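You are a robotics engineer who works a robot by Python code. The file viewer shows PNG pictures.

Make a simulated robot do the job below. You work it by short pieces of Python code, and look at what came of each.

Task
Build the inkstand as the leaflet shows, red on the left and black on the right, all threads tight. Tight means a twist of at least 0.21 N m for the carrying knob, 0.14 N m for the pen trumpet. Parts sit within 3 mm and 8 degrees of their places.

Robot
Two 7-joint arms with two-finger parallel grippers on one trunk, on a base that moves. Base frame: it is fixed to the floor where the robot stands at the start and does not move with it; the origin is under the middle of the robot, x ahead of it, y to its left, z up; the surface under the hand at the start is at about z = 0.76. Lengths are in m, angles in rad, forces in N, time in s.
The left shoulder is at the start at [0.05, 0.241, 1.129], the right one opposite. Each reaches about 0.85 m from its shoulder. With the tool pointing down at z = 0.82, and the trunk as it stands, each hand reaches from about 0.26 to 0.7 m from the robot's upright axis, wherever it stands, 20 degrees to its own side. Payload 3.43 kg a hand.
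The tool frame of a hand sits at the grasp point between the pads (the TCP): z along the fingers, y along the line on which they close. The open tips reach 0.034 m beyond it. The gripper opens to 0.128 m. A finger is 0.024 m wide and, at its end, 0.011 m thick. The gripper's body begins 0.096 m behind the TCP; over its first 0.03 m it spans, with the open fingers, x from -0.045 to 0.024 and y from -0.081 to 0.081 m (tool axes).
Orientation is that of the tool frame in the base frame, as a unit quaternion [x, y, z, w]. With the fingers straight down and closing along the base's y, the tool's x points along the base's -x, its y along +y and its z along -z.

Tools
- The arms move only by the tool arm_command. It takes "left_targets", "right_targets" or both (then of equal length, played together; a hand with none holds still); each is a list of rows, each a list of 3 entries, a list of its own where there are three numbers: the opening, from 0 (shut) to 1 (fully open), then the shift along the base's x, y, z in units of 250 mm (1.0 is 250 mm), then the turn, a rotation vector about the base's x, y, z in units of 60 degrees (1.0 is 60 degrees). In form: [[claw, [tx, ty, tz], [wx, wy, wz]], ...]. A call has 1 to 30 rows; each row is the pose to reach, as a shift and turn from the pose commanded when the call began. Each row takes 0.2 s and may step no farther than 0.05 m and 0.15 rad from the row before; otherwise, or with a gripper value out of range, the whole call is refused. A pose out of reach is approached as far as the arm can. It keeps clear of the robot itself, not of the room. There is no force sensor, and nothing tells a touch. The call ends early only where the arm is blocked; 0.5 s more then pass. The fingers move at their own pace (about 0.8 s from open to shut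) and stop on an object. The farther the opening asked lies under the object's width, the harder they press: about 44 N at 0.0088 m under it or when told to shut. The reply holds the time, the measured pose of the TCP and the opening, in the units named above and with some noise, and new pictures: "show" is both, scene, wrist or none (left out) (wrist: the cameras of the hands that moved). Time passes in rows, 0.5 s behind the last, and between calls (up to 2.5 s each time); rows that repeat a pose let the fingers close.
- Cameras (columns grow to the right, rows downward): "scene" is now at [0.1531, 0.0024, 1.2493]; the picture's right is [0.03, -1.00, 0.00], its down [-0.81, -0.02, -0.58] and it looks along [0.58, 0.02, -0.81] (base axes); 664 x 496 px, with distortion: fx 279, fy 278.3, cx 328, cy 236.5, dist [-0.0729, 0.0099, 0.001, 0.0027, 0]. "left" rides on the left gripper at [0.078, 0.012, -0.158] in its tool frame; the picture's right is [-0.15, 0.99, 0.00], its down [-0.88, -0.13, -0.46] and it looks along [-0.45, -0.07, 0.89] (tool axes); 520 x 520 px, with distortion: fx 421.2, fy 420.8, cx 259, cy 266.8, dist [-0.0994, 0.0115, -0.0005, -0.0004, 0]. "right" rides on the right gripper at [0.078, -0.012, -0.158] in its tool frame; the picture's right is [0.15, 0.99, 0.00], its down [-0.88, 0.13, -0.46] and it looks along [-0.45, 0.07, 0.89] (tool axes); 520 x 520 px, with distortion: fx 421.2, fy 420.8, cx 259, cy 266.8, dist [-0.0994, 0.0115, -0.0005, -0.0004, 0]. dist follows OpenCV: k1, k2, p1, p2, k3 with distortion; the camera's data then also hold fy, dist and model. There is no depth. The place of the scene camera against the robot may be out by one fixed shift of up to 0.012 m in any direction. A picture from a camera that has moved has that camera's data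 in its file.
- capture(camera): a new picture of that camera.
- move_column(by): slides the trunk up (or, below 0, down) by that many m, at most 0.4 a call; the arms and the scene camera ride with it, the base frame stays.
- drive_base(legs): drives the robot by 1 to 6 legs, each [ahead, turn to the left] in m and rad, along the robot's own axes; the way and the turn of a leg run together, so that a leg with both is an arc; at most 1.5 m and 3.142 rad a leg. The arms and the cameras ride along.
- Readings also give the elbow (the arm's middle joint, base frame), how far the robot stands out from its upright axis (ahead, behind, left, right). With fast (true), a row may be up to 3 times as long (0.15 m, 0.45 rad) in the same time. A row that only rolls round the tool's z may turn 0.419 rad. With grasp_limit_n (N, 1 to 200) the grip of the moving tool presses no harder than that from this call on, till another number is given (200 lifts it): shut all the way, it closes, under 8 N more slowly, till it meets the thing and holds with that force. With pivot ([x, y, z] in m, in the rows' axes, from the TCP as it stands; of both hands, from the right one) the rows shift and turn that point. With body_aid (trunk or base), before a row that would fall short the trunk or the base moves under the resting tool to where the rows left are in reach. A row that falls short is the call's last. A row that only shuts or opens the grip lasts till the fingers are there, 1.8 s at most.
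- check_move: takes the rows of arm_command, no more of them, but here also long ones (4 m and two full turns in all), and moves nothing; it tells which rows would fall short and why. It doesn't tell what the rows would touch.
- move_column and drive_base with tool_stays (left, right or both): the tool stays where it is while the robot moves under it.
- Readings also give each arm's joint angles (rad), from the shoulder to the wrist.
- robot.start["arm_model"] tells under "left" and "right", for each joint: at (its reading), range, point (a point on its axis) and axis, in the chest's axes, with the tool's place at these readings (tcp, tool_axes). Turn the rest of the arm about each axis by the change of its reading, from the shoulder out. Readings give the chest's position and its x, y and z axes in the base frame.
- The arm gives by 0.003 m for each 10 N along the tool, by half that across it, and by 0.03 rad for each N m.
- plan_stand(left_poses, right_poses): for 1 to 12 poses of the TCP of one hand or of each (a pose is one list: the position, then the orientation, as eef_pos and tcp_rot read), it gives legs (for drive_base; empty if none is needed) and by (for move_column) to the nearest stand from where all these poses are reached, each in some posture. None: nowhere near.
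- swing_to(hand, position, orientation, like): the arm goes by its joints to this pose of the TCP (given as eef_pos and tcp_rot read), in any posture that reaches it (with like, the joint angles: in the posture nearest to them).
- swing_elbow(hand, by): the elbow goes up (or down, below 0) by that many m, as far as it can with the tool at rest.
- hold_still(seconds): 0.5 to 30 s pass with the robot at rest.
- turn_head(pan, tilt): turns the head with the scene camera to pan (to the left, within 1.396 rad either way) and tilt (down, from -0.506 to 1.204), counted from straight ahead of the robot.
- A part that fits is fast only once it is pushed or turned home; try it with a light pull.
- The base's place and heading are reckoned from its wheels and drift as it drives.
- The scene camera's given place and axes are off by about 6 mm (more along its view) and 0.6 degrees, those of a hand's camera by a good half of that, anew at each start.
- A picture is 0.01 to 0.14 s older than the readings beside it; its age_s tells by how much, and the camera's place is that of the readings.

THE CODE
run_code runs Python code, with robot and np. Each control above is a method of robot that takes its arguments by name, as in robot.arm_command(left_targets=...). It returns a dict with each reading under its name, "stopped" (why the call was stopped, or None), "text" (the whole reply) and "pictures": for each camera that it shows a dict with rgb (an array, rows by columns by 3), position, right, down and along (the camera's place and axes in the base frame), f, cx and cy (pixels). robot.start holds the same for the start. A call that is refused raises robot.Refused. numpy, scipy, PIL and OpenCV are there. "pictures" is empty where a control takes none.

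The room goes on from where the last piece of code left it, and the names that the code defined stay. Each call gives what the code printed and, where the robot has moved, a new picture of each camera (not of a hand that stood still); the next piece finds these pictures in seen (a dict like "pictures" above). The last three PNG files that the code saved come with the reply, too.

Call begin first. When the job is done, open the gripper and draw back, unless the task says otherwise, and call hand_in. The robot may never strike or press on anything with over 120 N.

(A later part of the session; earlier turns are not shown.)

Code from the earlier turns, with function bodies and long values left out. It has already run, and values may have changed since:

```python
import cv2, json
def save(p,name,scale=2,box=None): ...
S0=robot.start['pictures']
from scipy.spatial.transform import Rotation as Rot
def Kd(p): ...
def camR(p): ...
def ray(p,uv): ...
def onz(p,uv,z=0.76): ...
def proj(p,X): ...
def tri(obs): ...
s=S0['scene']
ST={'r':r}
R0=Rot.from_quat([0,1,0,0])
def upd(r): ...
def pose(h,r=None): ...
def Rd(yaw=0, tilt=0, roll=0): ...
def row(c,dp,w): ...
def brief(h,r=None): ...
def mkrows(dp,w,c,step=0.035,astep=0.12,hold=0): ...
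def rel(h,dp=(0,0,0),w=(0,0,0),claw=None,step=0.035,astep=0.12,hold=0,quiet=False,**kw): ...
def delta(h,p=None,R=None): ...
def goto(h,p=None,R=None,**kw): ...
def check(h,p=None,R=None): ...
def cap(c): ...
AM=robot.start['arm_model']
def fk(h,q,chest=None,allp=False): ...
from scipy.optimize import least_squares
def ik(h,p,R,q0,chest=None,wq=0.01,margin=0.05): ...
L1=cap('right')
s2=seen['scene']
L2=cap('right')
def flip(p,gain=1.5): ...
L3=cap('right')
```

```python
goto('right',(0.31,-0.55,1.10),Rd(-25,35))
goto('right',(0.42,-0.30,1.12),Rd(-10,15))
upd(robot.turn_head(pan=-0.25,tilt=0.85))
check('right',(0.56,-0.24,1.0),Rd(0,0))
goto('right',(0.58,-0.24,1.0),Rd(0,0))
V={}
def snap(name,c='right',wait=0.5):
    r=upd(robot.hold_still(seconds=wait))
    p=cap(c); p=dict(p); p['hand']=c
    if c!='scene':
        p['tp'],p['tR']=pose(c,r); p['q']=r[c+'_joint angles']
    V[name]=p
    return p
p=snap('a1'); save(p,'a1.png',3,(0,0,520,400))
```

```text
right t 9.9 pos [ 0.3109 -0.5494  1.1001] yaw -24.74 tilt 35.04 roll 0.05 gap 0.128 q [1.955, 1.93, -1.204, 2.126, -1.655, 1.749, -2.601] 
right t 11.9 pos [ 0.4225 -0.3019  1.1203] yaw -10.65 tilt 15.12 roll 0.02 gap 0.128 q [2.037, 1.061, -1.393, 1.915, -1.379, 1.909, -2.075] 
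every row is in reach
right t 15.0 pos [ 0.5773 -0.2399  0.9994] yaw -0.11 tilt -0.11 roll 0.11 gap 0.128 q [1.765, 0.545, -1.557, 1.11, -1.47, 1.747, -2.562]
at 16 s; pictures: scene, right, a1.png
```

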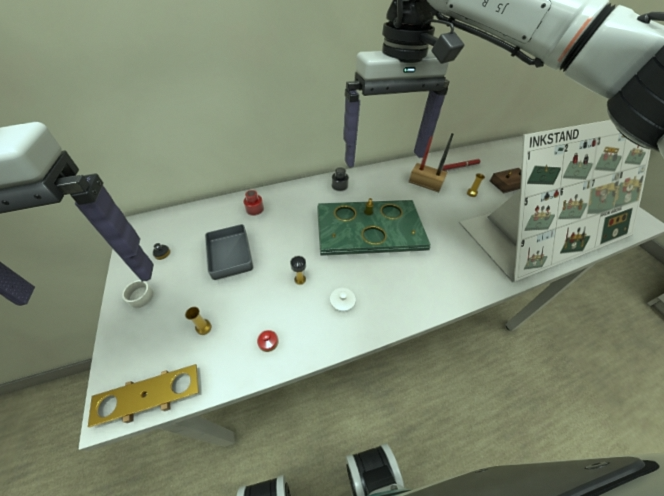

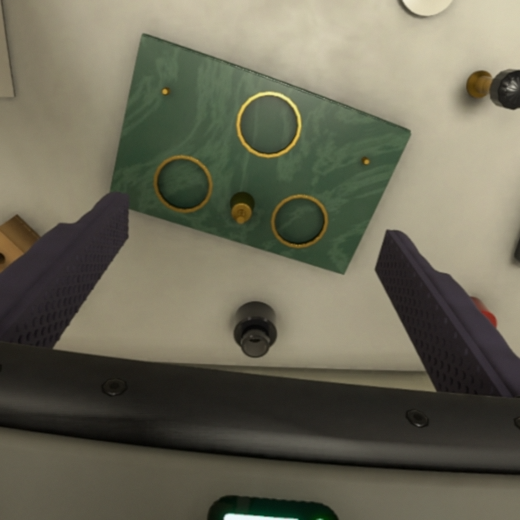

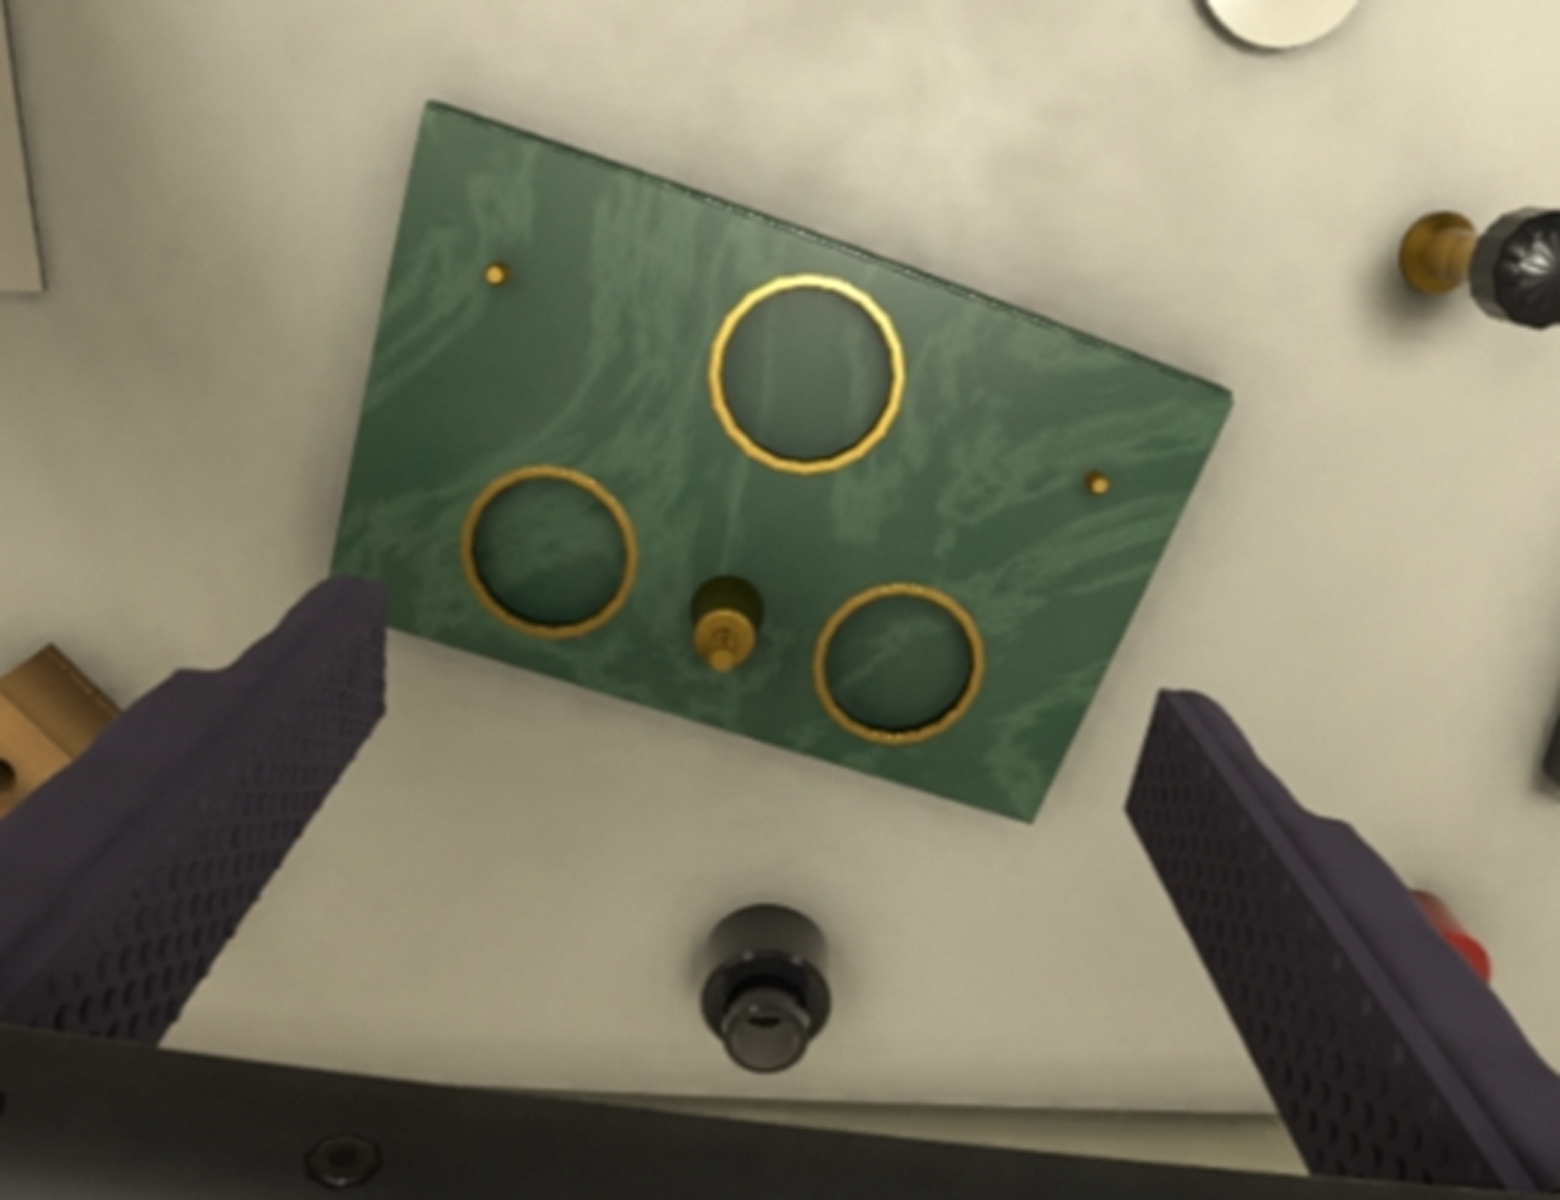

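```python
views=[((0.58,-0.24,0.90),Rd(0,0)),((0.50,-0.24,0.92),Rd(0,20)),((0.52,-0.16,0.92),Rd(-40,15)),((0.58,-0.22,0.92),Rd(-90,0)),((0.58,-0.20,0.98),Rd(-135,0)),((0.56,-0.24,0.93),Rd(-180,0)),((0.56,-0.22,0.93),Rd(-45,0))]
for i,(p_,R_) in enumerate(views):
    r=goto('right',p_,R_,astep=0.14)
    if r['stopped']: break
    snap('b%d'%i)
def mont(names,fn,cols=3,box=(0,0,520,400),scale=1):
    ims=[(V[n] if isinstance(n,str) else n)['rgb'][box[1]:box[3],box[0]:box[2]] for n in names]
    while len(ims)%cols: ims.append(ims[0]*0)
    im=np.vstack([np.hstack(ims[i:i+cols]) for i in range(0,len(ims),cols)])
    save(im,fn,scale)
mont([k for k in V],'m.png')
```

```text
right t 16.6 pos [ 0.5826 -0.2405  0.8998] yaw 0.23 tilt -0.11 roll 0.00 gap 0.128 q [1.6, 0.565, -1.595, 1.152, -1.543, 1.573, -2.559] 
right t 18.2 pos [ 0.4982 -0.238   0.9211] yaw 0.04 tilt 19.92 roll -0.24 gap 0.128 q [1.667, 0.956, -1.63, 1.984, -1.817, 1.391, -2.087] 
right t 20.3 pos [ 0.5197 -0.1622  0.9187] yaw -40.22 tilt 15.09 roll -0.10 gap 0.128 q [1.649, 0.538, -1.609, 1.663, -1.758, 1.634, -1.325] 
right t 22.5 pos [ 0.5807 -0.2181  0.9198] yaw -90.16 tilt -0.16 roll -0.32 gap 0.128 q [1.592, 0.522, -1.504, 1.154, -1.58, 1.653, -0.935] 
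right t 24.5 pos [ 0.5796 -0.2011  0.9813] yaw -135.18 tilt -0.04 roll -0.11 gap 0.128 q [1.688, 0.468, -1.47, 1.107, -1.545, 1.754, -0.136] 
right t 26.9 pos [ 0.5593 -0.2396  0.9276] yaw -180.00 tilt -0.11 roll 0.34 gap 0.128 q [1.616, 0.627, -1.525, 1.293, -1.56, 1.655, 0.667] 
right t 31.2 pos [ 0.5598 -0.2211  0.931 ] yaw -44.92 tilt 0.17 roll 0.19 gap 0.128 q [1.604, 0.592, -1.492, 1.288, -1.573, 1.669, -1.663]
at 32 s; pictures: scene, right, m.png
```

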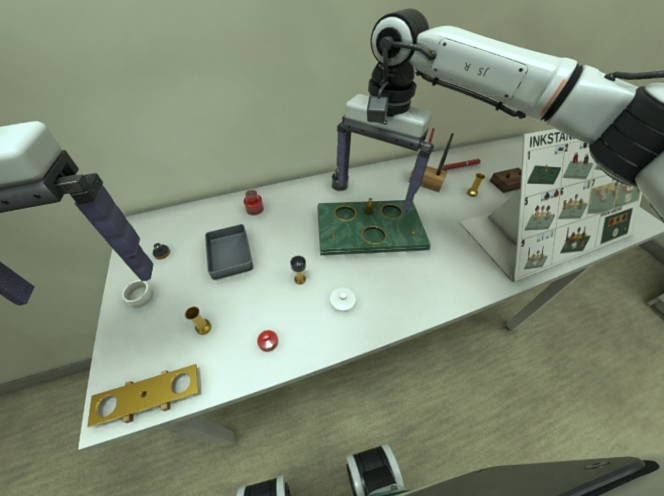

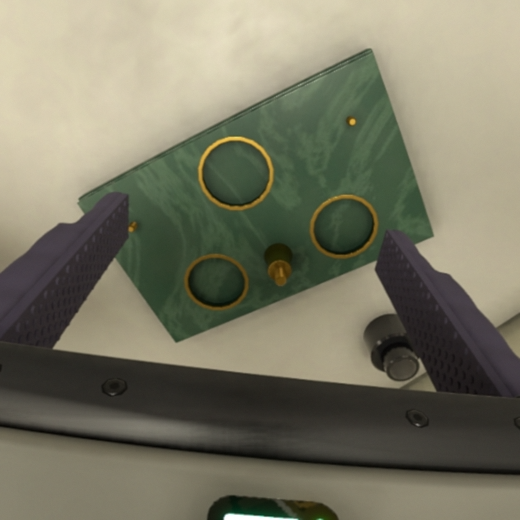

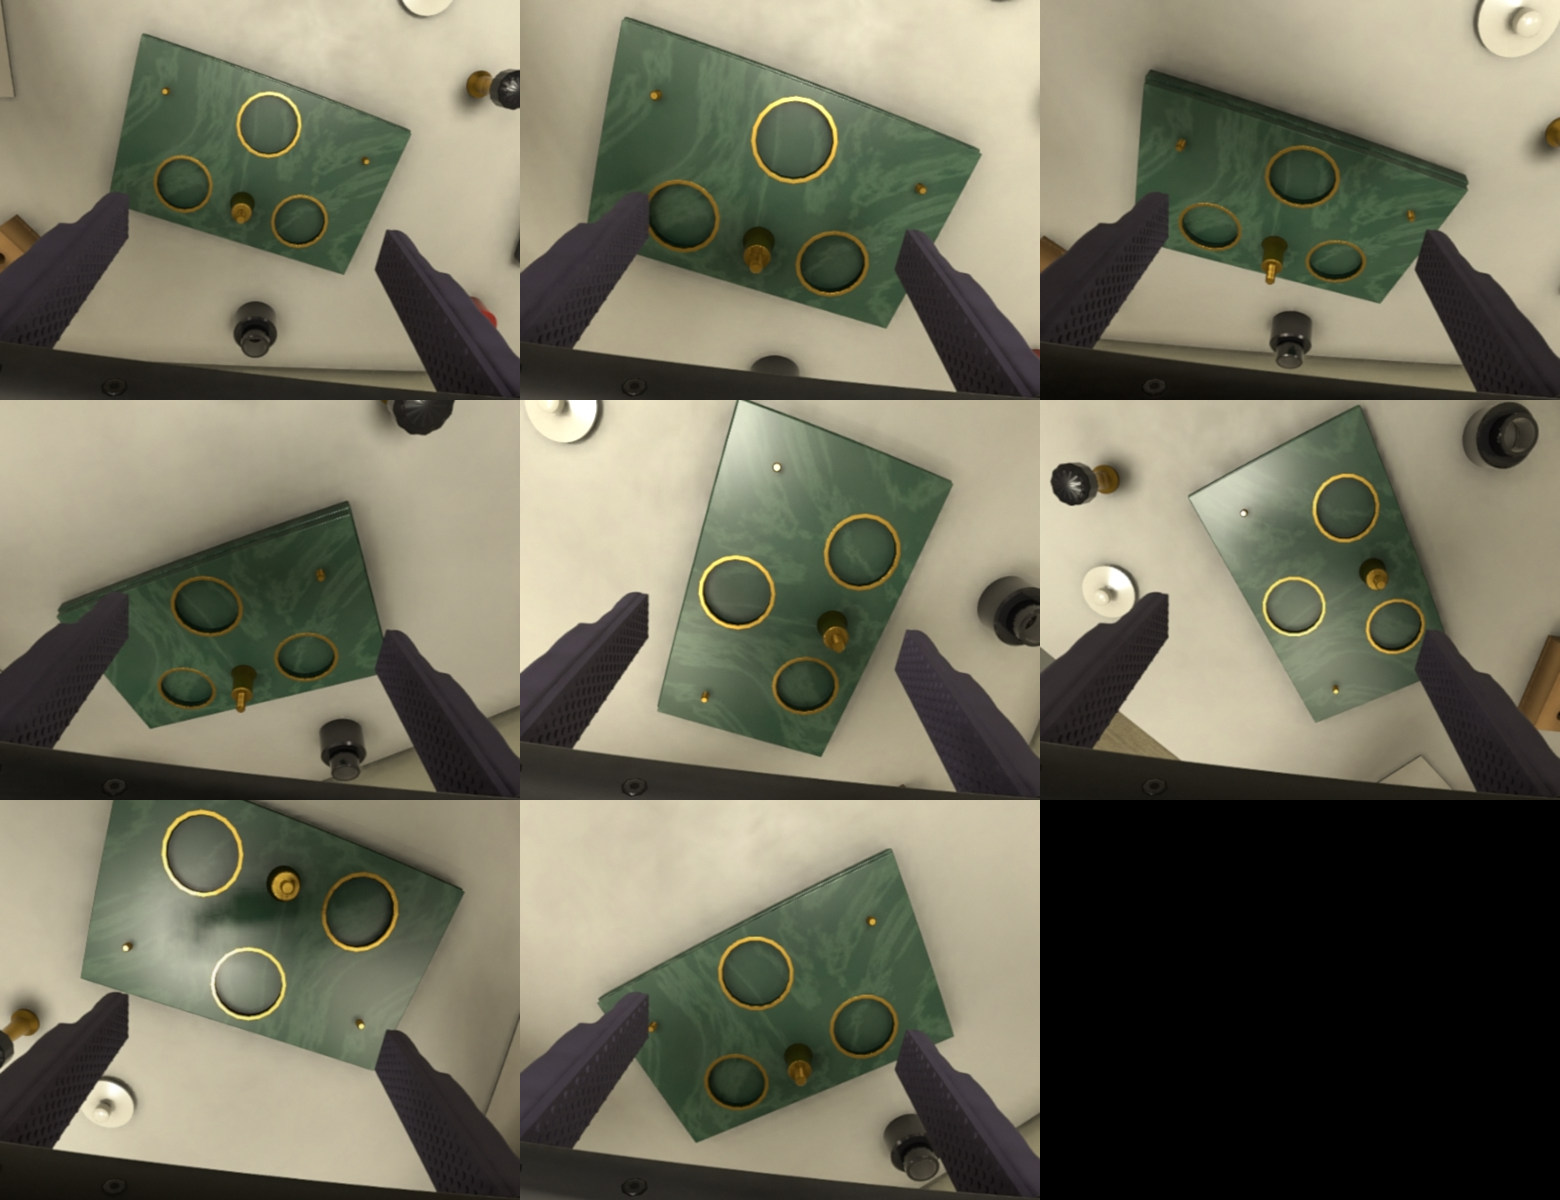

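```python
from scipy.ndimage import map_coordinates, gaussian_filter
CAL={'right':np.zeros(6),'left':np.zeros(6)}
def cor(p,c=None):
    # corrected camera
    c=CAL[p['hand']] if c is None else c
    Rm=camR(p); U,_,Vt=np.linalg.svd(Rm); Rm=U@Vt
    q=dict(p); q['position']=np.array(p['position'])+Rm@c[:3]
    Rn=Rm@Rot.from_rotvec(c[3:]).as_matrix()
    q['right'],q['down'],q['along']=Rn[:,0],Rn[:,1],Rn[:,2]
    return q
def samp(im,uv): return map_coordinates(im,[uv[...,1],uv[...,0]],order=1,mode='nearest')
def yellow(p):
    im=p['rgb'].astype(float); return im[...,0]-0.5*im[...,1]-0.5*im[...,2]
def ringpts(p,C,rad,w=0.007,n=48):
    Y=yellow(p); out=[]
    rs=np.linspace(rad-w,rad+w,57)
    for a in np.linspace(0,2*np.pi,n,endpoint=False):
        X=np.array(C)+np.outer(rs,[np.cos(a),np.sin(a),0])
        uv=proj(p,X)
        if uv.min()<2 or uv.max()>517: continue
        y=samp(Y,uv); b=max(y[:4].mean(),y[-4:].mean()); m=y.max()
        if m-b<25: continue
        wt=np.clip(y-(b+0.4*(m-b)),0,None)
        out.append((uv*wt[:,None]).sum(0)/wt.sum())
    return np.array(out).reshape(-1,2)
RC={}
RC['cup']=tri([(V['a1'],(269,124)),(V['b1'],(262,176)),(V['b3'],(217,192)),(V['b5'],(248,183))])
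RC['L']=tri([(V['a1'],(299,221)),(V['b1'],(296,261)),(V['b3'],(342,151)),(V['b5'],(202,53))])
RC['R']=tri([(V['a1'],(183,183)),(V['b1'],(170,225)),(V['b3'],(285,285)),(V['b5'],(360,111))])
print(RC)
print(np.linalg.norm(onz(V['a1'],(238,124),RC['cup'][0][2])-RC['cup'][0]),np.linalg.norm(onz(V['a1'],(273,221),RC['L'][0][2])-RC['L'][0]))
```

```text
{'cup': (array([ 0.5515, -0.2346,  0.7822]), [array([ 1.3, -0.8]), array([0.2, 0.3]), array([0.3, 0.4]), array([ 1.3, -0.4])]), 'L': (array([ 0.6347, -0.1924,  0.7835]), [array([ 2. , -1.1]), array([-0.4,  0.1]), array([0.6, 1.3]), array([ 1. , -0.9])]), 'R': (array([ 0.6141, -0.3043,  0.7816]), [array([ 1.4, -1. ]), array([0.1, 0.1]), array([0.5, 0.6]), array([ 1.5, -0.3])])}
0.027810447683191946 0.026499857431179143
at 32 s; pictures: none, as the robot has not moved
```

```python
names=['a1']+['b%d'%i for i in range(7)]
rk=['cup','L','R']; rad0=[0.0278,0.0265,0.0265]
OBS={(n,k):ringpts(V[n],RC[k][0],rad0[i]) for n in names for i,k in enumerate(rk)}
print({k:len(v) for k,v in OBS.items()})
def resid(x,det=False):
    out=[];D={}
    for n in names:
        p=cor(V[n],x[:6])
        for i,k in enumerate(rk):
            uv=OBS[n,k]
            if len(uv)<10: continue
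            X=onz(p,uv,x[6]); d=X[:,:2]-x[7+3*i:9+3*i]
            e=np.linalg.norm(d,axis=1)-x[9+3*i]; out.append(e*1000)
            u=d/np.linalg.norm(d,axis=1,keepdims=True)
            D[n,k]=np.linalg.lstsq(np.c_[u,np.ones(len(u))],e*1000,rcond=None)[0]
    out.append(x[:3]/0.004*0.3);out.append(x[3:6]/0.006*0.3)
    return D if det else np.concatenate(out)
x0=np.r_[np.zeros(6),0.782,np.concatenate([np.r_[RC[k][0][:2],rad0[i]] for i,k in enumerate(rk)])]
so=least_squares(resid,x0,loss='soft_l1',f_scale=0.3,x_scale=0.001)
print(so.x,np.std(so.fun))
for k,v in resid(so.x,True).items(): print(k,np.round(v,2))
```

```text
{('a1', 'cup'): 48, ('a1', 'L'): 48, ('a1', 'R'): 48, ('b0', 'cup'): 44, ('b0', 'L'): 48, ('b0', 'R'): 41, ('b1', 'cup'): 48, ('b1', 'L'): 48, ('b1', 'R'): 48, ('b2', 'cup'): 48, ('b2', 'L'): 48, ('b2', 'R'): 48, ('b3', 'cup'): 48, ('b3', 'L'): 48, ('b3', 'R'): 48, ('b4', 'cup'): 48, ('b4', 'L'): 48, ('b4', 'R'): 48, ('b5', 'cup'): 34, ('b5', 'L'): 35, ('b5', 'R'): 48, ('b6', 'cup'): 48, ('b6', 'L'): 48, ('b6', 'R'): 48}
[ 0.0005 -0.0025 -0.0082 -0.009   0.001   0.0021  0.7826  0.5513 -0.2342  0.0269  0.6371 -0.1912  0.0259  0.6156 -0.3056  0.0259] 0.4156038916919335
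('a1', 'cup') [ 0.14 -0.75 -0.11]
('a1', 'L') [-0.14 -0.77 -0.07]
('a1', 'R') [-0.17 -0.42 -0.1 ]
('b0', 'cup') [ 0.83  0.01 -0.04]
('b0', 'L') [0.86 0.13 0.04]
('b0', 'R') [0.72 0.14 0.05]
('b1', 'cup') [-0.2   0.36  0.07]
('b1', 'L') [0.49 0.75 0.1 ]
('b1', 'R') [0.19 0.37 0.04]
('b2', 'cup') [-0.31  0.06 -0.02]
('b2', 'L') [-0.19 -0.1   0.03]
('b2', 'R') [-0.15 -0.26 -0.01]
('b3', 'cup') [-0.29  0.18 -0.03]
('b3', 'L') [-0.61  0.26 -0.05]
('b3', 'R') [-0.47  0.07  0.04]
('b4', 'cup') [ 0.42 -0.51  0.07]
('b4', 'L') [ 0.4  -0.16  0.02]
('b4', 'R') [ 0.46 -0.6   0.07]
('b5', 'cup') [ 0.11 -0.34 -0.14]
('b5', 'L') [-0.4  -0.41 -0.16]
('b5', 'R') [-0.2   0.27 -0.12]
('b6', 'cup') [-0.16  0.34 -0.02]
('b6', 'L') [-0.25  0.41  0.02]
('b6', 'R') [0.03 0.26 0.04]
at 32 s; pictures: none, as the robot has not moved
```

```python
for i in range(4):
    p=snap('tmp'); print(p['position'],p['along'],p['right'],p['tp'],p['tR'].as_quat(),p['q'],ST['r']['chest position'],ST['r']['robot x, y, heading'])
for n in names:
    p=V[n]; P,Rm=fk('right',p['q'])
    print(n,(P-p['tp'])*1000,np.degrees((Rot.from_matrix(Rm)*p['tR'].inv()).as_rotvec()),p['tR'].inv().apply(p['position']-p['tp']))
def cor2(p,x):
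    q=cor(p,x[:6]); q['f']=p['f']*(1+x[16]); q['fy']=p['fy']*(1+x[16]); return q
def resid2(x,det=False):
    out=[];D={}
    for n in names:
        p=cor2(V[n],x)
        for i,k in enumerate(rk):
            uv=OBS[n,k]
            X=onz(p,uv,x[6]); d=X[:,:2]-x[7+3*i:9+3*i]
            e=np.linalg.norm(d,axis=1)-x[9+3*i]; out.append(e*1000)
    out.append(x[:3]/0.004*0.3);out.append(x[3:6]/0.006*0.3)
    return np.concatenate(out)
s2_=least_squares(resid2,np.r_[so.x,0],loss='soft_l1',f_scale=0.3,x_scale=0.001);print(s2_.x,np.std(s2_.fun))
```

```text
[ 0.4971 -0.1735  1.089 ] [ 0.3689 -0.271  -0.8891] [0.5953 0.8035 0.002 ] [ 0.5598 -0.221   0.931 ] [0.3829 0.9238 0.002  0.001 ] [1.604, 0.592, -1.492, 1.288, -1.573, 1.669, -1.66] [-0.0003, -0.0003, 1.1266] [-0.0001, 0.0052, 0.001]
[ 0.4971 -0.1736  1.089 ] [ 0.3689 -0.2711 -0.8891] [0.5954 0.8034 0.002 ] [ 0.5598 -0.2211  0.931 ] [0.3829 0.9238 0.002  0.001 ] [1.604, 0.592, -1.492, 1.288, -1.573, 1.669, -1.658] [-0.0003, -0.0003, 1.1266] [-0.0001, 0.0052, 0.001]
[ 0.4971 -0.1736  1.089 ] [ 0.3689 -0.2711 -0.8891] [0.5954 0.8034 0.002 ] [ 0.5598 -0.2211  0.931 ] [0.3829 0.9238 0.002  0.001 ] [1.604, 0.592, -1.492, 1.288, -1.573, 1.669, -1.66] [-0.0003, -0.0003, 1.1266] [-0.0001, 0.0052, 0.001]
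[ 0.4971 -0.1736  1.089 ] [ 0.3688 -0.2711 -0.8891] [0.5955 0.8034 0.002 ] [ 0.5598 -0.2211  0.931 ] [0.3829 0.9238 0.002  0.001 ] [1.604, 0.592, -1.492, 1.288, -1.573, 1.669, -1.658] [-0.0003, -0.0003, 1.1266] [-0.0001, 0.0052, 0.001]
a1 [ 0.2266 -1.2845 -0.159 ] [0.0475 0.0619 0.0582] [ 0.0773 -0.0129 -0.1576]
b0 [-0.3577  0.0166 -0.6919] [-0.0297  0.0586  0.0128] [ 0.0769 -0.0111 -0.1579]
b1 [-0.8269 -0.1441  0.7025] [-0.1076 -0.0009  0.0594] [ 0.0788 -0.011  -0.1591]
b2 [-0.1245  1.2303  0.95  ] [-0.0207 -0.0191  0.0079] [ 0.0786 -0.0101 -0.1589]
b3 [-0.6186  0.1638  0.3981] [-0.0746  0.0529  0.0503] [ 0.0784 -0.0116 -0.1577]
b4 [ 0.8453 -0.4678 -0.8018] [-0.0244 -0.0639  0.0509] [ 0.0778 -0.0103 -0.1585]
b5 [-0.2379  0.2171  1.1214] [0.0618 0.0489 0.13  ] [ 0.0776 -0.0109 -0.1576]
b6 [ 0.5305 -0.3618  0.5165] [-0.1284  0.0096  0.0733] [ 0.0778 -0.0102 -0.1581]
[ 0.0008 -0.0018 -0.0172 -0.0067  0.0009 -0.0016  0.7825  0.5513 -0.2342  0.0269  0.6371 -0.1909  0.0259  0.6159 -0.3054  0.0258  0.0269] 0.4002626222516609
at 34 s; pictures: scene
```

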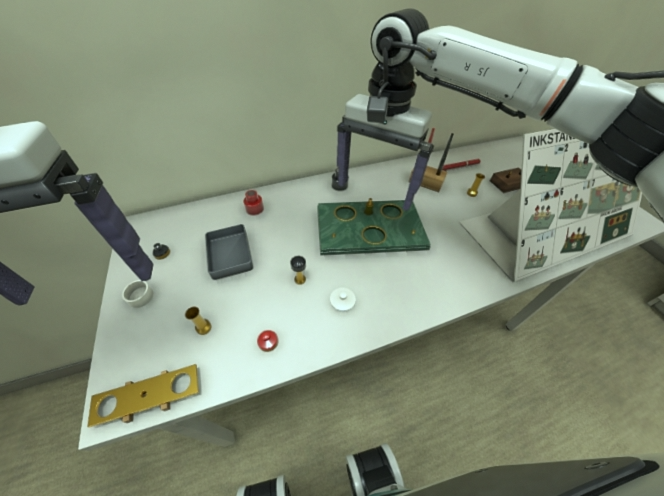

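```python
for n in names:
    p=V[n]; P,Rm=fk('right',p['q'])
    print(n,Rm.T@(p['position']-P)*1000,np.degrees(Rot.from_matrix(Rm.T@camR(p)).as_rotvec()),np.degrees(Rot.from_matrix(p['tR'].as_matrix().T@camR(p)).as_rotvec()))
for h in ('left','right'):
    p=S0[h]; m=AM[h]; P=np.array(m['tcp'])+robot.start['chest position']; Rm=np.array(m['tool_axes']).T
    print(Rm.T@(p['position']-P)*1000,np.degrees(Rot.from_matrix(Rm.T@camR(p)).as_rotvec()))
```

```text
a1 [  77.7255  -11.3579 -157.6627] [-22.3187 -19.3041  79.8804] [-22.3204 -19.2071  79.8435]
b0 [  76.7529  -11.1577 -158.5306] [-22.3642 -19.3628  79.9728] [-22.2999 -19.332   79.9631]
b1 [  78.2908  -10.9371 -158.0986] [-22.4235 -19.3502  79.9465] [-22.3691 -19.3847  79.8384]
b2 [  77.8773  -10.9964 -157.7559] [-22.3506 -19.3321  79.9876] [-22.3703 -19.3539  79.9747]
b3 [  78.0252  -11.0134 -157.3639] [-22.3386 -19.3189  79.9679] [-22.3544 -19.4046  79.8961]
b4 [  77.6472  -11.0338 -159.2316] [-22.2645 -19.1701  79.9354] [-22.3023 -19.0926  79.9033]
b5 [  77.7436  -10.6365 -156.5439] [-22.3947 -19.3259  79.9423] [-22.3936 -19.3771  79.7942]
b6 [  78.2113  -10.4417 -157.6527] [-22.3192 -19.2895  79.9006] [-22.3074 -19.4076  79.7947]
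[  76.7116   11.3066 -156.4429] [-19.9836 -23.3509  96.3375]
[  77.2342  -12.8371 -158.3133] [-22.3439 -19.3111  79.9699]
at 34 s; pictures: none, as the robot has not moved
```

```python
MT={'right':np.array([0.0778,-0.0112,-0.158]),'left':np.array([0.0778,0.0112,-0.158])}
MR={'right':Rot.from_rotvec(np.radians([-22.345,-19.31,79.94]))}
def src(p):
    P,Rm=fk(p['hand'],p['q'],p.get('chest'))
    Rc=Rot.from_matrix(camR(p))*MR[p['hand']].inv()
    return [(p['position']-Rc.apply(MT[p['hand']]),Rc),(P,Rot.from_matrix(Rm)),(p['tp'],p['tR'])]
SRC={n:src(V[n]) for n in names}
def mix(S,w,wr):
    P=sum(wi*s[0] for wi,s in zip(w,S)); R_=S[0][1]
    dv=sum(wi*(s[1]*R_.inv()).as_rotvec() for wi,s in zip(wr,S))
    return P,Rot.from_rotvec(dv)*R_
def camfrom(p,P,R_):
    q=dict(p); h=p['hand']; q['position']=P+R_.apply(MT[h]); M=(R_*MR[h]).as_matrix()
    q['right'],q['down'],q['along']=M[:,0],M[:,1],M[:,2]; return q
def fitw(w,wr):
    C={n:camfrom(V[n],*mix(SRC[n],w,wr)) for n in names}
    def f(x):
        out=[]
        for n in names:
            p=cor(C[n],x[:6])
            for i,k in enumerate(rk):
                X=onz(p,OBS[n,k],x[6]); d=X[:,:2]-x[7+3*i:9+3*i]
                out.append((np.linalg.norm(d,axis=1)-x[9+3*i])*1000)
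        out.append(x[:3]/0.004*0.3);out.append(x[3:6]/0.006*0.3)
        return np.concatenate(out)
    s=least_squares(f,so.x,loss='soft_l1',f_scale=0.3,x_scale=0.001)
    print(w,wr,np.round(np.std(s.fun),3),s.x[:13]); return s
for w in [(1,0,0),(0,1,0),(0,0,1),(1/3,1/3,1/3),(.5,.5,0),(0,.5,.5)]:
    fitw(w,w)
```

```text
(1, 0, 0) (1, 0, 0) 0.416 [ 0.0005 -0.0025 -0.0082 -0.009   0.001   0.0021  0.7826  0.5513 -0.2342  0.0269  0.6371 -0.1912  0.0259]
(0, 1, 0) (0, 1, 0) 0.247 [ 0.0011 -0.0012 -0.0049 -0.0025 -0.0008  0.0055  0.7817  0.5513 -0.2342  0.0267  0.6366 -0.1917  0.0257]
(0, 0, 1) (0, 0, 1) 0.358 [-0.0009 -0.0014 -0.0046 -0.003   0.01   -0.0181  0.7824  0.5515 -0.2344  0.0266  0.6352 -0.19    0.0256]
(0.3333333333333333, 0.3333333333333333, 0.3333333333333333) (0.3333333333333333, 0.3333333333333333, 0.3333333333333333) 0.198 [ 0.0001 -0.0018 -0.0061 -0.0052  0.0039 -0.0036  0.7822  0.5514 -0.2343  0.0267  0.6364 -0.1909  0.0257]
(0.5, 0.5, 0) (0.5, 0.5, 0) 0.257 [ 0.0007 -0.0021 -0.0066 -0.0061  0.0005  0.003   0.7821  0.5513 -0.2342  0.0268  0.6368 -0.1913  0.0258]
(0, 0.5, 0.5) (0, 0.5, 0.5) 0.196 [-0.0001 -0.0012 -0.0051 -0.0027  0.0051 -0.0064  0.7821  0.5514 -0.2343  0.0266  0.636  -0.1908  0.0256]
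at 34 s; pictures: none, as the robot has not moved
```

```python
W3=(0.22,0.48,0.30)
sR=fitw(W3,W3); CAL['right']=sR.x[:6].copy()
MR['left']=Rot.from_rotvec(np.radians([-19.9836,-23.3509,96.3375]))
for n in V: V[n].setdefault('chest',ST['r']['chest position'])
def snap(name,c='right',wait=0.5):
    r=upd(robot.hold_still(seconds=wait))
    p=dict(cap(c)); p['hand']=c
    if c!='scene':
        p['tp'],p['tR']=pose(c,r); p['q']=r[c+'_joint angles']; p['chest']=r['chest position']; p['gap']=r[c+'_finger_gap']
        p['P'],p['R']=mix(src(p),W3,W3)
    V[name]=p
    return p
def C(n):
    p=V[n] if isinstance(n,str) else n
    if p['hand']=='scene': return p
    if 'P' not in p: p['P'],p['R']=mix(src(p),W3,W3)
    return cor(camfrom(p,p['P'],p['R']))
def pose(h,r=None,raw=True):
    r=r or ST['r']
    return np.array(r[h+'_eef_pos']),Rot.from_quat(r[h+'_tcp_rot'])
def est(h):
    r=ST['r'];P,Rm=fk(h,r[h+'_joint angles'])
    return mix([(P,Rot.from_matrix(Rm)),pose(h)],(0.6,0.4),(0.6,0.4))
def delta(h,p=None,R=None):
    p0,Rc=est(h)
    dp=np.zeros(3) if p is None else np.array(p,float)-p0
    w=np.zeros(3) if R is None else (R*Rc.inv()).as_rotvec()
    return dp,w
def brief(h,r=None):
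    r=ST['r']; p,R=est(h)
    e=(R*R0.inv()).as_euler('ZYX',degrees=True)
    print(h,'t',r['time'],'pos',p,'yaw %.2f tilt %.2f roll %.2f'%(e[0],-e[1],e[2]),'gap',r[h+'_finger_gap'],'q',r[h+'_joint angles'],'chest z',r['chest position'][2],'STOP '+str(r['stopped']) if r['stopped'] else '')
print('legs',onz(s,(255,378),0),onz(s,(555,352),0))
print('wheels',onz(s,(275,421),0.1),onz(s,(383,424),0.1),tri([(s,(383,424)),(S0['right'],(412,28))]))
print('edge',onz(s,(138,345),0.755),onz(s,(328,338),0.755),onz(s,(600,316),0.755))
check('left',(0.40,0.2,1.03),Rd(0,-50))
check('left',(0.45,0.15,1.03),Rd(-160,30))
check('left',(0.45,0.2,1.03),Rd(-110,30))
```

```text
(0.22, 0.48, 0.3) (0.22, 0.48, 0.3) 0.178 [ 0.0002 -0.0016 -0.0057 -0.0043  0.0033 -0.0024  0.7821  0.5514 -0.2343  0.0267  0.6363 -0.191   0.0257]
legs [0.3227 0.3087 0.    ] [ 0.4478 -0.9923  0.    ]
wheels [0.1715 0.1908 0.1   ] [ 0.1744 -0.188   0.1   ] (array([ 0.2001, -0.0367,  0.9456]), [array([-14.3, -47.8]), array([  0.6, -68.9])])
edge [0.261  0.3431 0.755 ] [0.2896 0.0065 0.755 ] [ 0.3354 -0.5118  0.755 ]
every row is in reach
left hand would fall short: row 4, 5, 6, 7, 8 (row 4: joint 6, 7 at its end (1 is at the shoulder); short by 0.011 m and 0.367 rad; another posture of the arm reaches the last pose; with body_aid the robot looks for a place from which the rows are in reach)
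left hand would fall short: row 5, 6, 7, 8 (row 5: joint 6, 7 at its end (1 is at the shoulder); short by 0.008 m and 0.244 rad; another posture of the arm reaches the last pose; with body_aid the robot looks for a place from which the rows are in reach)
at 34 s; pictures: scene
```

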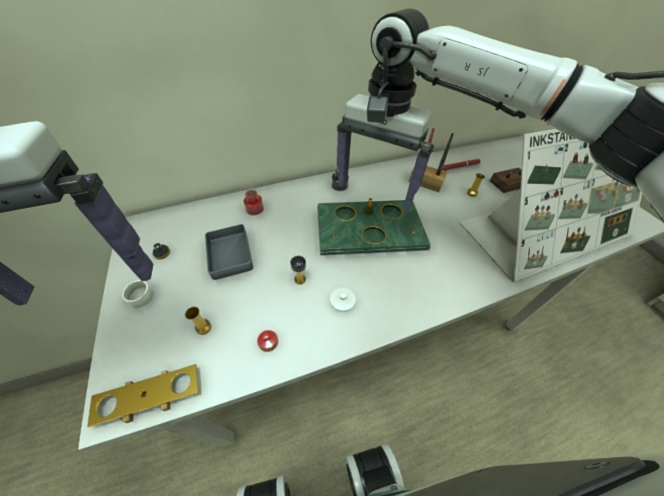

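```python
print(tri([(s,(275,421)),(S0['right'],(412,28))]))
goto('left',(0.40,0.2,1.03),Rd(0,-50))
p=snap('back','left'); save(p,'back.png',2)
```

```text
(array([0.1725, 0.1522, 0.3632]), [array([-1.4, -2.3]), array([-1.5, -3.3])])
left t 35.8 pos [0.3993 0.199  1.0313] yaw -0.20 tilt -50.00 roll -0.32 gap 0.128 q [2.11, 0.283, -2.484, 1.145, -0.354, 2.016, -2.66] chest z 1.1286
at 36 s; pictures: scene, left, back.png
```

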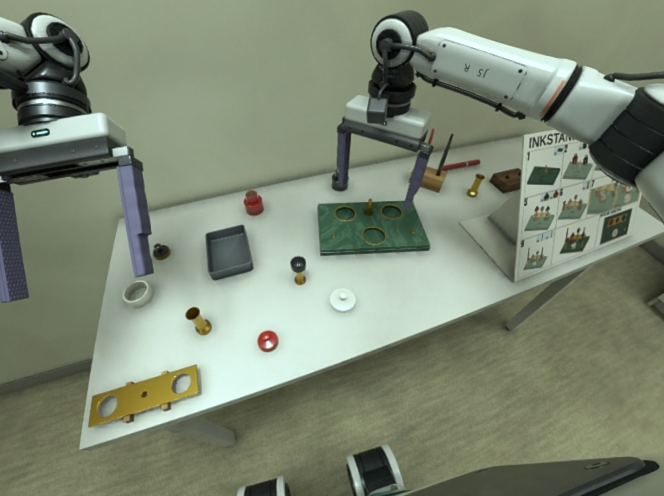

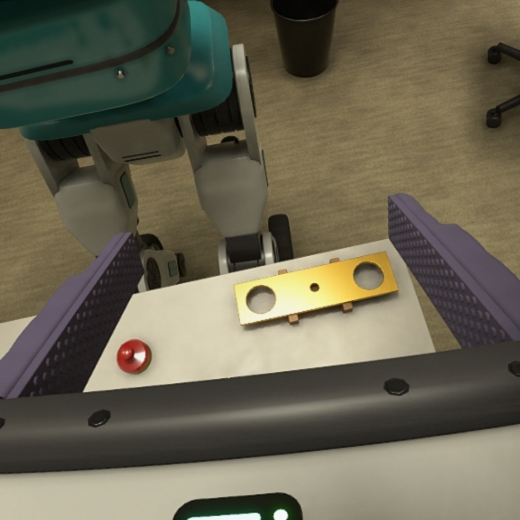

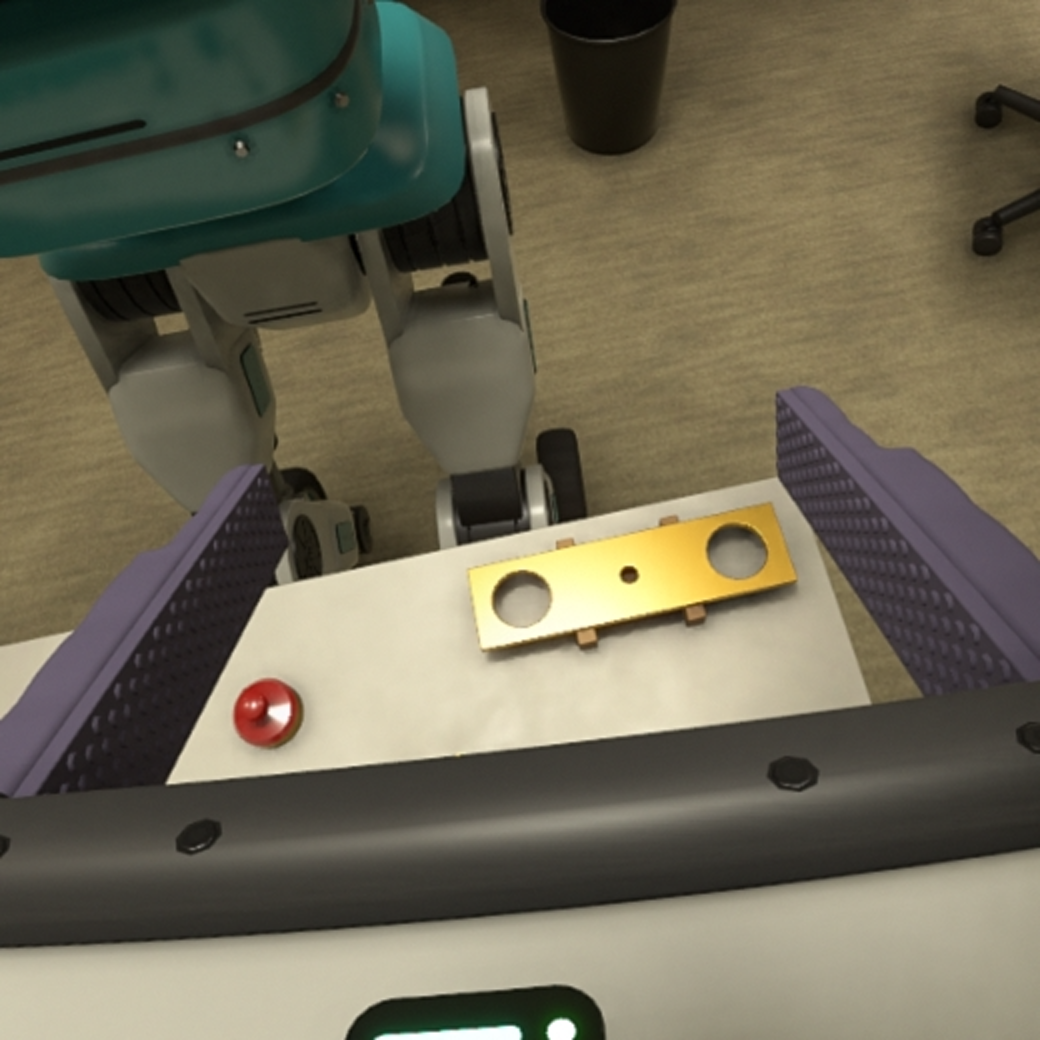

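```python
check('left',(0.33,0.2,0.93),Rd(25,-60))
r=goto('left',(0.33,0.2,0.93),Rd(25,-60))
p=snap('back2','left'); save(p,'back.png',2)
```

```text
every row is in reach
left t 37.6 pos [0.3307 0.201  0.9312] yaw 25.79 tilt -60.08 roll 0.48 gap 0.128 q [1.819, 0.731, -2.22, 1.492, -0.44, 1.716, -2.206] chest z 1.1289
at 38 s; pictures: scene, left, back.png
```

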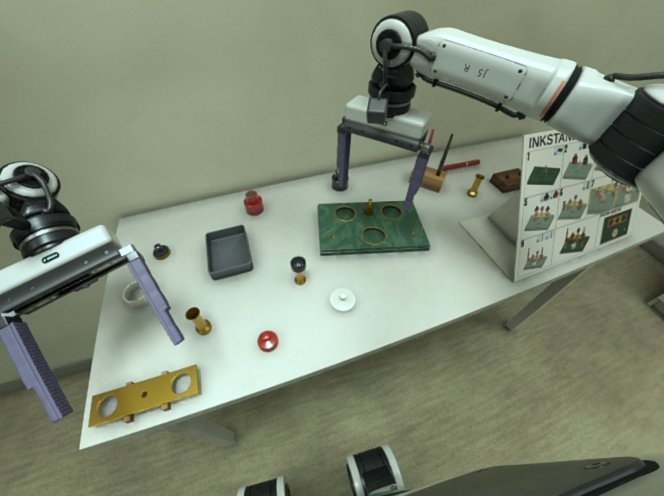

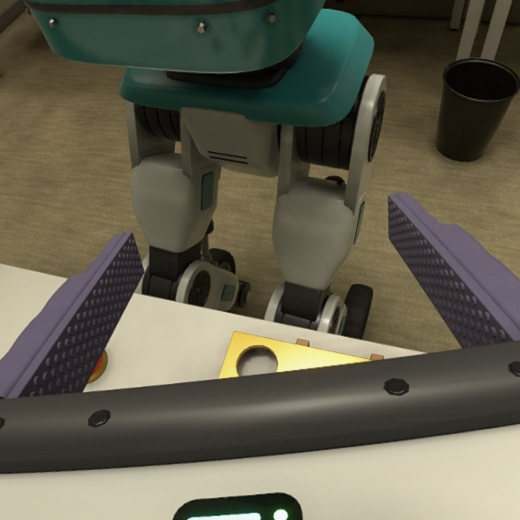

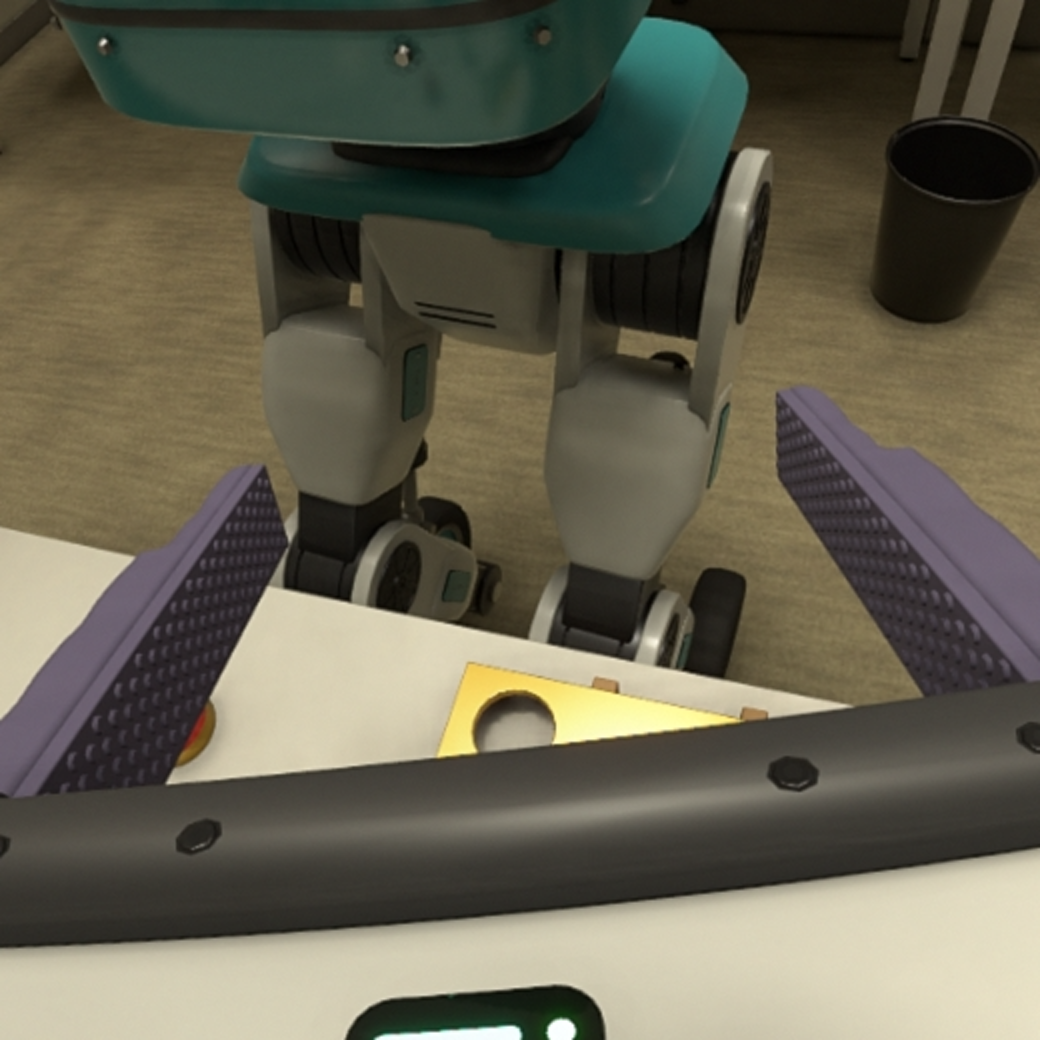

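```python
A_,B_=C('back'),C('back2')
for n,a,b in [('screw front',(120.5,73.5),(201,27.5)),('screw side',(171,50),(271,17.5)),('hip corner R',(21,132),(120,93)),('hip step',(150,118),(246,117)),('vent',(158,156),(247,163)),('hip corner L',(222,100),(335,123)),('thigh',(238,152),(318,182))]:
    print(n,tri([(A_,a),(B_,b)]))
```

```text
screw front (array([0.1426, 0.0801, 0.924 ]), [array([-0.1,  0.3]), array([ 0.3, -0.3])])
screw side (array([0.1239, 0.1294, 0.9248]), [array([-0.,  0.]), array([ 0., -0.])])
hip corner R (array([ 0.0106, -0.1618,  0.7472]), [array([-0.1,  1.3]), array([ 0.6, -1.2])])
hip step (array([0.0398, 0.048 , 0.7572]), [array([-0.1,  0.4]), array([ 0.3, -0.4])])
vent (array([0.0304, 0.0295, 0.6661]), [array([ 0.2, -1. ]), array([-0.7,  0.9])])
hip corner L (array([0.017 , 0.1507, 0.7472]), [array([ 0.4, -0.6]), array([-0.7,  0.6])])
thigh (array([0.1421, 0.169 , 0.7804]), [array([-0.3,  0.8]), array([ 0.7, -0.8])])
at 38 s; pictures: none, as the robot has not moved
```

```python
def fk(h,q,chest=None,allp=False,Cx=None):
    m=AM[h]; R=np.eye(3); t=np.zeros(3); pts=[];axs=[]
    for i in range(7):
        a=np.array(m['axis'][i]);a/=np.linalg.norm(a);p=np.array(m['point'][i])
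        pts.append(R@p+t);axs.append(R@a)
        Ri=cv2.Rodrigues(a*(q[i]-m['at'][i]))[0]
        t=R@(p-Ri@p)+t; R=R@Ri
    P=R@np.array(m['tcp'])+t; Rt=R@np.array(m['tool_axes']).T
    c=np.array(ST['r']['chest position']) if chest is None else np.array(chest)
    Cx=np.array(ST['r']['chest axes']).T if Cx is None else Cx
    if allp: return Cx@P+c,Cx@Rt,np.array(pts)@Cx.T+c,np.array(axs)@Cx.T
    return Cx@P+c,Cx@Rt
def ik(h,p,R,q0,chest=None,Cx=None,wq=0.003,margin=0.05):
    rg=np.array(AM[h]['range']); q0=np.clip(q0,rg[:,0]+margin+1e-3,rg[:,1]-margin-1e-3)
    def f(q):
        P,Rt=fk(h,q,chest,Cx=Cx)
        return np.r_[(P-p)*5,(Rot.from_matrix(Rt)*R.inv()).as_rotvec(),wq*(q-q0)]
    s=least_squares(f,q0,bounds=(rg[:,0]+margin,rg[:,1]-margin),max_nfev=40)
    e=f(s.x)
    return s.x,np.linalg.norm(e[:3])/5,np.linalg.norm(e[3:6])
T=dict(redw=(0.725,0.03,0.81),blkw=(0.765,-0.21,0.81),bcap=(0.63,0.25,0.80),cup=(0.52,0.29,0.8),tr1=(0.425,0.15,0.83),yoke=(0.325,0.24,0.8),rcap=(0.375,0.034,0.8),knob=(0.485,-0.047,0.85),lid=(0.42,-0.12,0.8),post=(0.626,-0.248,0.9),studL=(0.58,-0.14,0.85),pen=(0.72,-0.47,0.9),tr2=(0.65,-0.57,0.83))
for st in [(0.10,0,35),(0.12,0,28)]:
    print(st); Cx=Rot.from_euler('z',st[2],degrees=True).as_matrix(); ch=(st[0],st[1],1.129)
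    for k,v in T.items():
        q,e,a=ik('right',np.array(v),Rd(-60),np.array([1.7,0.6,-1.5,1.5,-1.5,1.6,-1.]),ch,Cx)
        print('  ',k,np.round(q,2),round(e,4),round(a,3),'elbow',fk('right',q,ch,True,Cx)[2][3])
```

```text
(0.1, 0, 35)
   redw [ 1.44  0.87 -1.64  1.39 -1.62  1.39 -0.96] 0.0 0.0 elbow [ 0.5827 -0.2293  1.1004]
   blkw [ 1.44  1.36 -1.68  1.39 -1.55  1.33 -1.46] 0.0 0.0 elbow [ 0.5183 -0.367   1.1163]
   bcap [ 1.43  0.23 -1.64  1.   -1.63  1.41 -0.7 ] 0.0 0.0 elbow [ 0.5574 -0.0379  1.0844]
   cup [ 1.42  0.12 -1.65  1.2  -1.67  1.43 -0.39] 0.0 0.0 elbow [ 0.5399 -0.0066  1.0815]
   tr1 [ 1.43  0.47 -1.64  2.03 -1.74  1.51  0.09] 0.0 0.0 elbow [ 0.5807 -0.1064  1.0871]
   yoke [ 1.43  0.02 -1.74  1.75 -1.74  1.42  0.27] 0.0 0.0 elbow [0.5228 0.0184 1.0831]
   rcap [ 1.23  0.71 -1.68  2.46 -1.98  1.57  0.28] 0.0 0.0 elbow [ 0.5778 -0.1879  1.045 ]
   knob [ 1.48  1.26 -1.67  2.46 -1.73  1.48 -0.28] 0.0 0.0 elbow [ 0.5373 -0.3415  1.1173]
   lid [-0.07  1.21 -0.31  2.46 -1.93  1.69 -0.55] 0.0296 0.166 elbow [ 0.4533 -0.398   1.0118]
   post [ 1.62  1.83 -1.58  2.03 -1.57  1.6  -1.28] 0.0 0.0 elbow [ 0.4058 -0.4526  1.126 ]
   studL [ 1.52  1.59 -1.68  2.23 -1.67  1.44 -0.84] 0.0 0.0 elbow [ 0.4675 -0.416   1.1262]
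   pen [ 1.61  1.77 -1.57  1.15 -1.59  1.6  -2.11] 0.0 0.0 elbow [ 0.4204 -0.4456  1.127 ]
   tr2 [ 1.63  1.94 -1.82  1.04 -1.48  1.39 -2.39] 0.0 0.0 elbow [ 0.3733 -0.4648  1.1188]
(0.12, 0, 28)
   redw [ 1.45  0.68 -1.64  1.33 -1.63  1.41 -0.95] 0.0 0.0 elbow [ 0.5836 -0.2306  1.0963]
   blkw [ 1.44  1.2  -1.66  1.39 -1.58  1.35 -1.42] 0.0 0.0 elbow [ 0.5238 -0.3777  1.1103]
   bcap [ 1.43  0.02 -1.64  0.86 -1.63  1.42 -0.76] 0.0 0.0 elbow [ 0.5422 -0.0339  1.0826]
   cup [ 1.42 -0.08 -1.67  1.07 -1.66  1.42 -0.44] 0.0 0.0 elbow [ 0.5245 -0.0072  1.0818]
   tr1 [ 1.43  0.29 -1.64  1.95 -1.74  1.52  0.06] 0.0 0.0 elbow [ 0.5746 -0.1102  1.0857]
   yoke [ 1.35 -0.14 -1.69  1.66 -1.79  1.5   0.21] 0.0 0.0 elbow [0.5103 0.0044 1.0606]
   rcap [ 1.24  0.54 -1.68  2.39 -1.97  1.59  0.26] 0.0 0.0 elbow [ 0.5743 -0.1913  1.0376]
   knob [ 1.48  1.06 -1.65  2.41 -1.72  1.5  -0.24] 0.0 0.0 elbow [ 0.5487 -0.3398  1.1116]
   lid [ 0.42  1.11 -0.81  2.46 -1.96  1.74 -0.45] 0.0258 0.145 elbow [ 0.4696 -0.3948  0.9971]
   post [ 1.61  1.65 -1.59  2.04 -1.56  1.6  -1.22] 0.0 0.0 elbow [ 0.419  -0.466   1.1284]
   studL [ 1.51  1.4  -1.67  2.21 -1.67  1.45 -0.79] 0.0 0.0 elbow [ 0.483  -0.4223  1.123 ]
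   pen [ 1.61  1.65 -1.58  1.21 -1.58  1.6  -2.04] 0.0 0.0 elbow [ 0.4194 -0.4658  1.1285]
   tr2 [ 1.57  1.83 -1.8   1.13 -1.48  1.37 -2.31] 0.0 0.0 elbow [ 0.367  -0.4869  1.1243]
at 38 s; pictures: none, as the robot has not moved
```

```python
goto('left',(0.38,0.25,1.02),Rd(10,-20))
goto('left',(0.32,0.42,1.02),Rd(20,0))
goto('right',(0.48,-0.25,0.98),Rd(-45,0))
r=upd(robot.move_column(by=0.06))
r=upd(robot.drive_base(legs=[[0.08,0],[0,np.radians(25)]]))
print(r['text'])
```

```text
left t 39.8 pos [0.3793 0.2496 1.0193] yaw 9.56 tilt -19.86 roll -0.01 gap 0.128 q [2.248, 0.826, -2.133, 1.74, -0.862, 1.682, -2.208] chest z 1.1303 
left t 41.5 pos [0.3178 0.4187 1.0194] yaw 20.21 tilt -0.22 roll -0.14 gap 0.128 q [2.548, 1.548, -2.117, 2.066, -1.333, 1.937, -2.231] chest z 1.1298 
right t 42.6 pos [ 0.4793 -0.2491  0.9797] yaw -45.02 tilt 0.31 roll -0.19 gap 0.128 q [1.667, 0.833, -1.431, 1.677, -1.487, 1.775, -1.499] chest z 1.1298 
time: 46.4
left_eef_pos: [0.1907, 0.5151, 1.0806]
left_tcp_rot: [-0.385, 0.923, 0.0, 0.0]
left_finger_gap: 0.128
left_joint angles: [2.567, 1.543, -2.128, 2.065, -1.328, 1.941, -2.229]
left_elbow: [-0.0903, 0.5308, 1.2034]
right_eef_pos: [0.6194, -0.0217, 1.0389]
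right_tcp_rot: [0.172, 0.985, -0.004, 0.0]
right_finger_gap: 0.128
right_joint angles: [1.691, 0.829, -1.457, 1.669, -1.47, 1.772, -1.503]
right_elbow: [0.5196, -0.2962, 1.214]
trunk travel left (down, up): [-0.358, 0.043]
robot x, y, heading: [0.0781, 0.0003, 0.44]
stands out: [0.546, 0.28, 0.611, 0.522]
chest position: [0.08, -0.0002, 1.1863]
chest axes: [[0.9054, 0.4247, 0.0], [-0.4246, 0.9054, 0.0005], [0.0002, -0.0004, 1.0]]
head pan, tilt: [-0.25, 0.848]
at 46 s; pictures: scene, right, left
```

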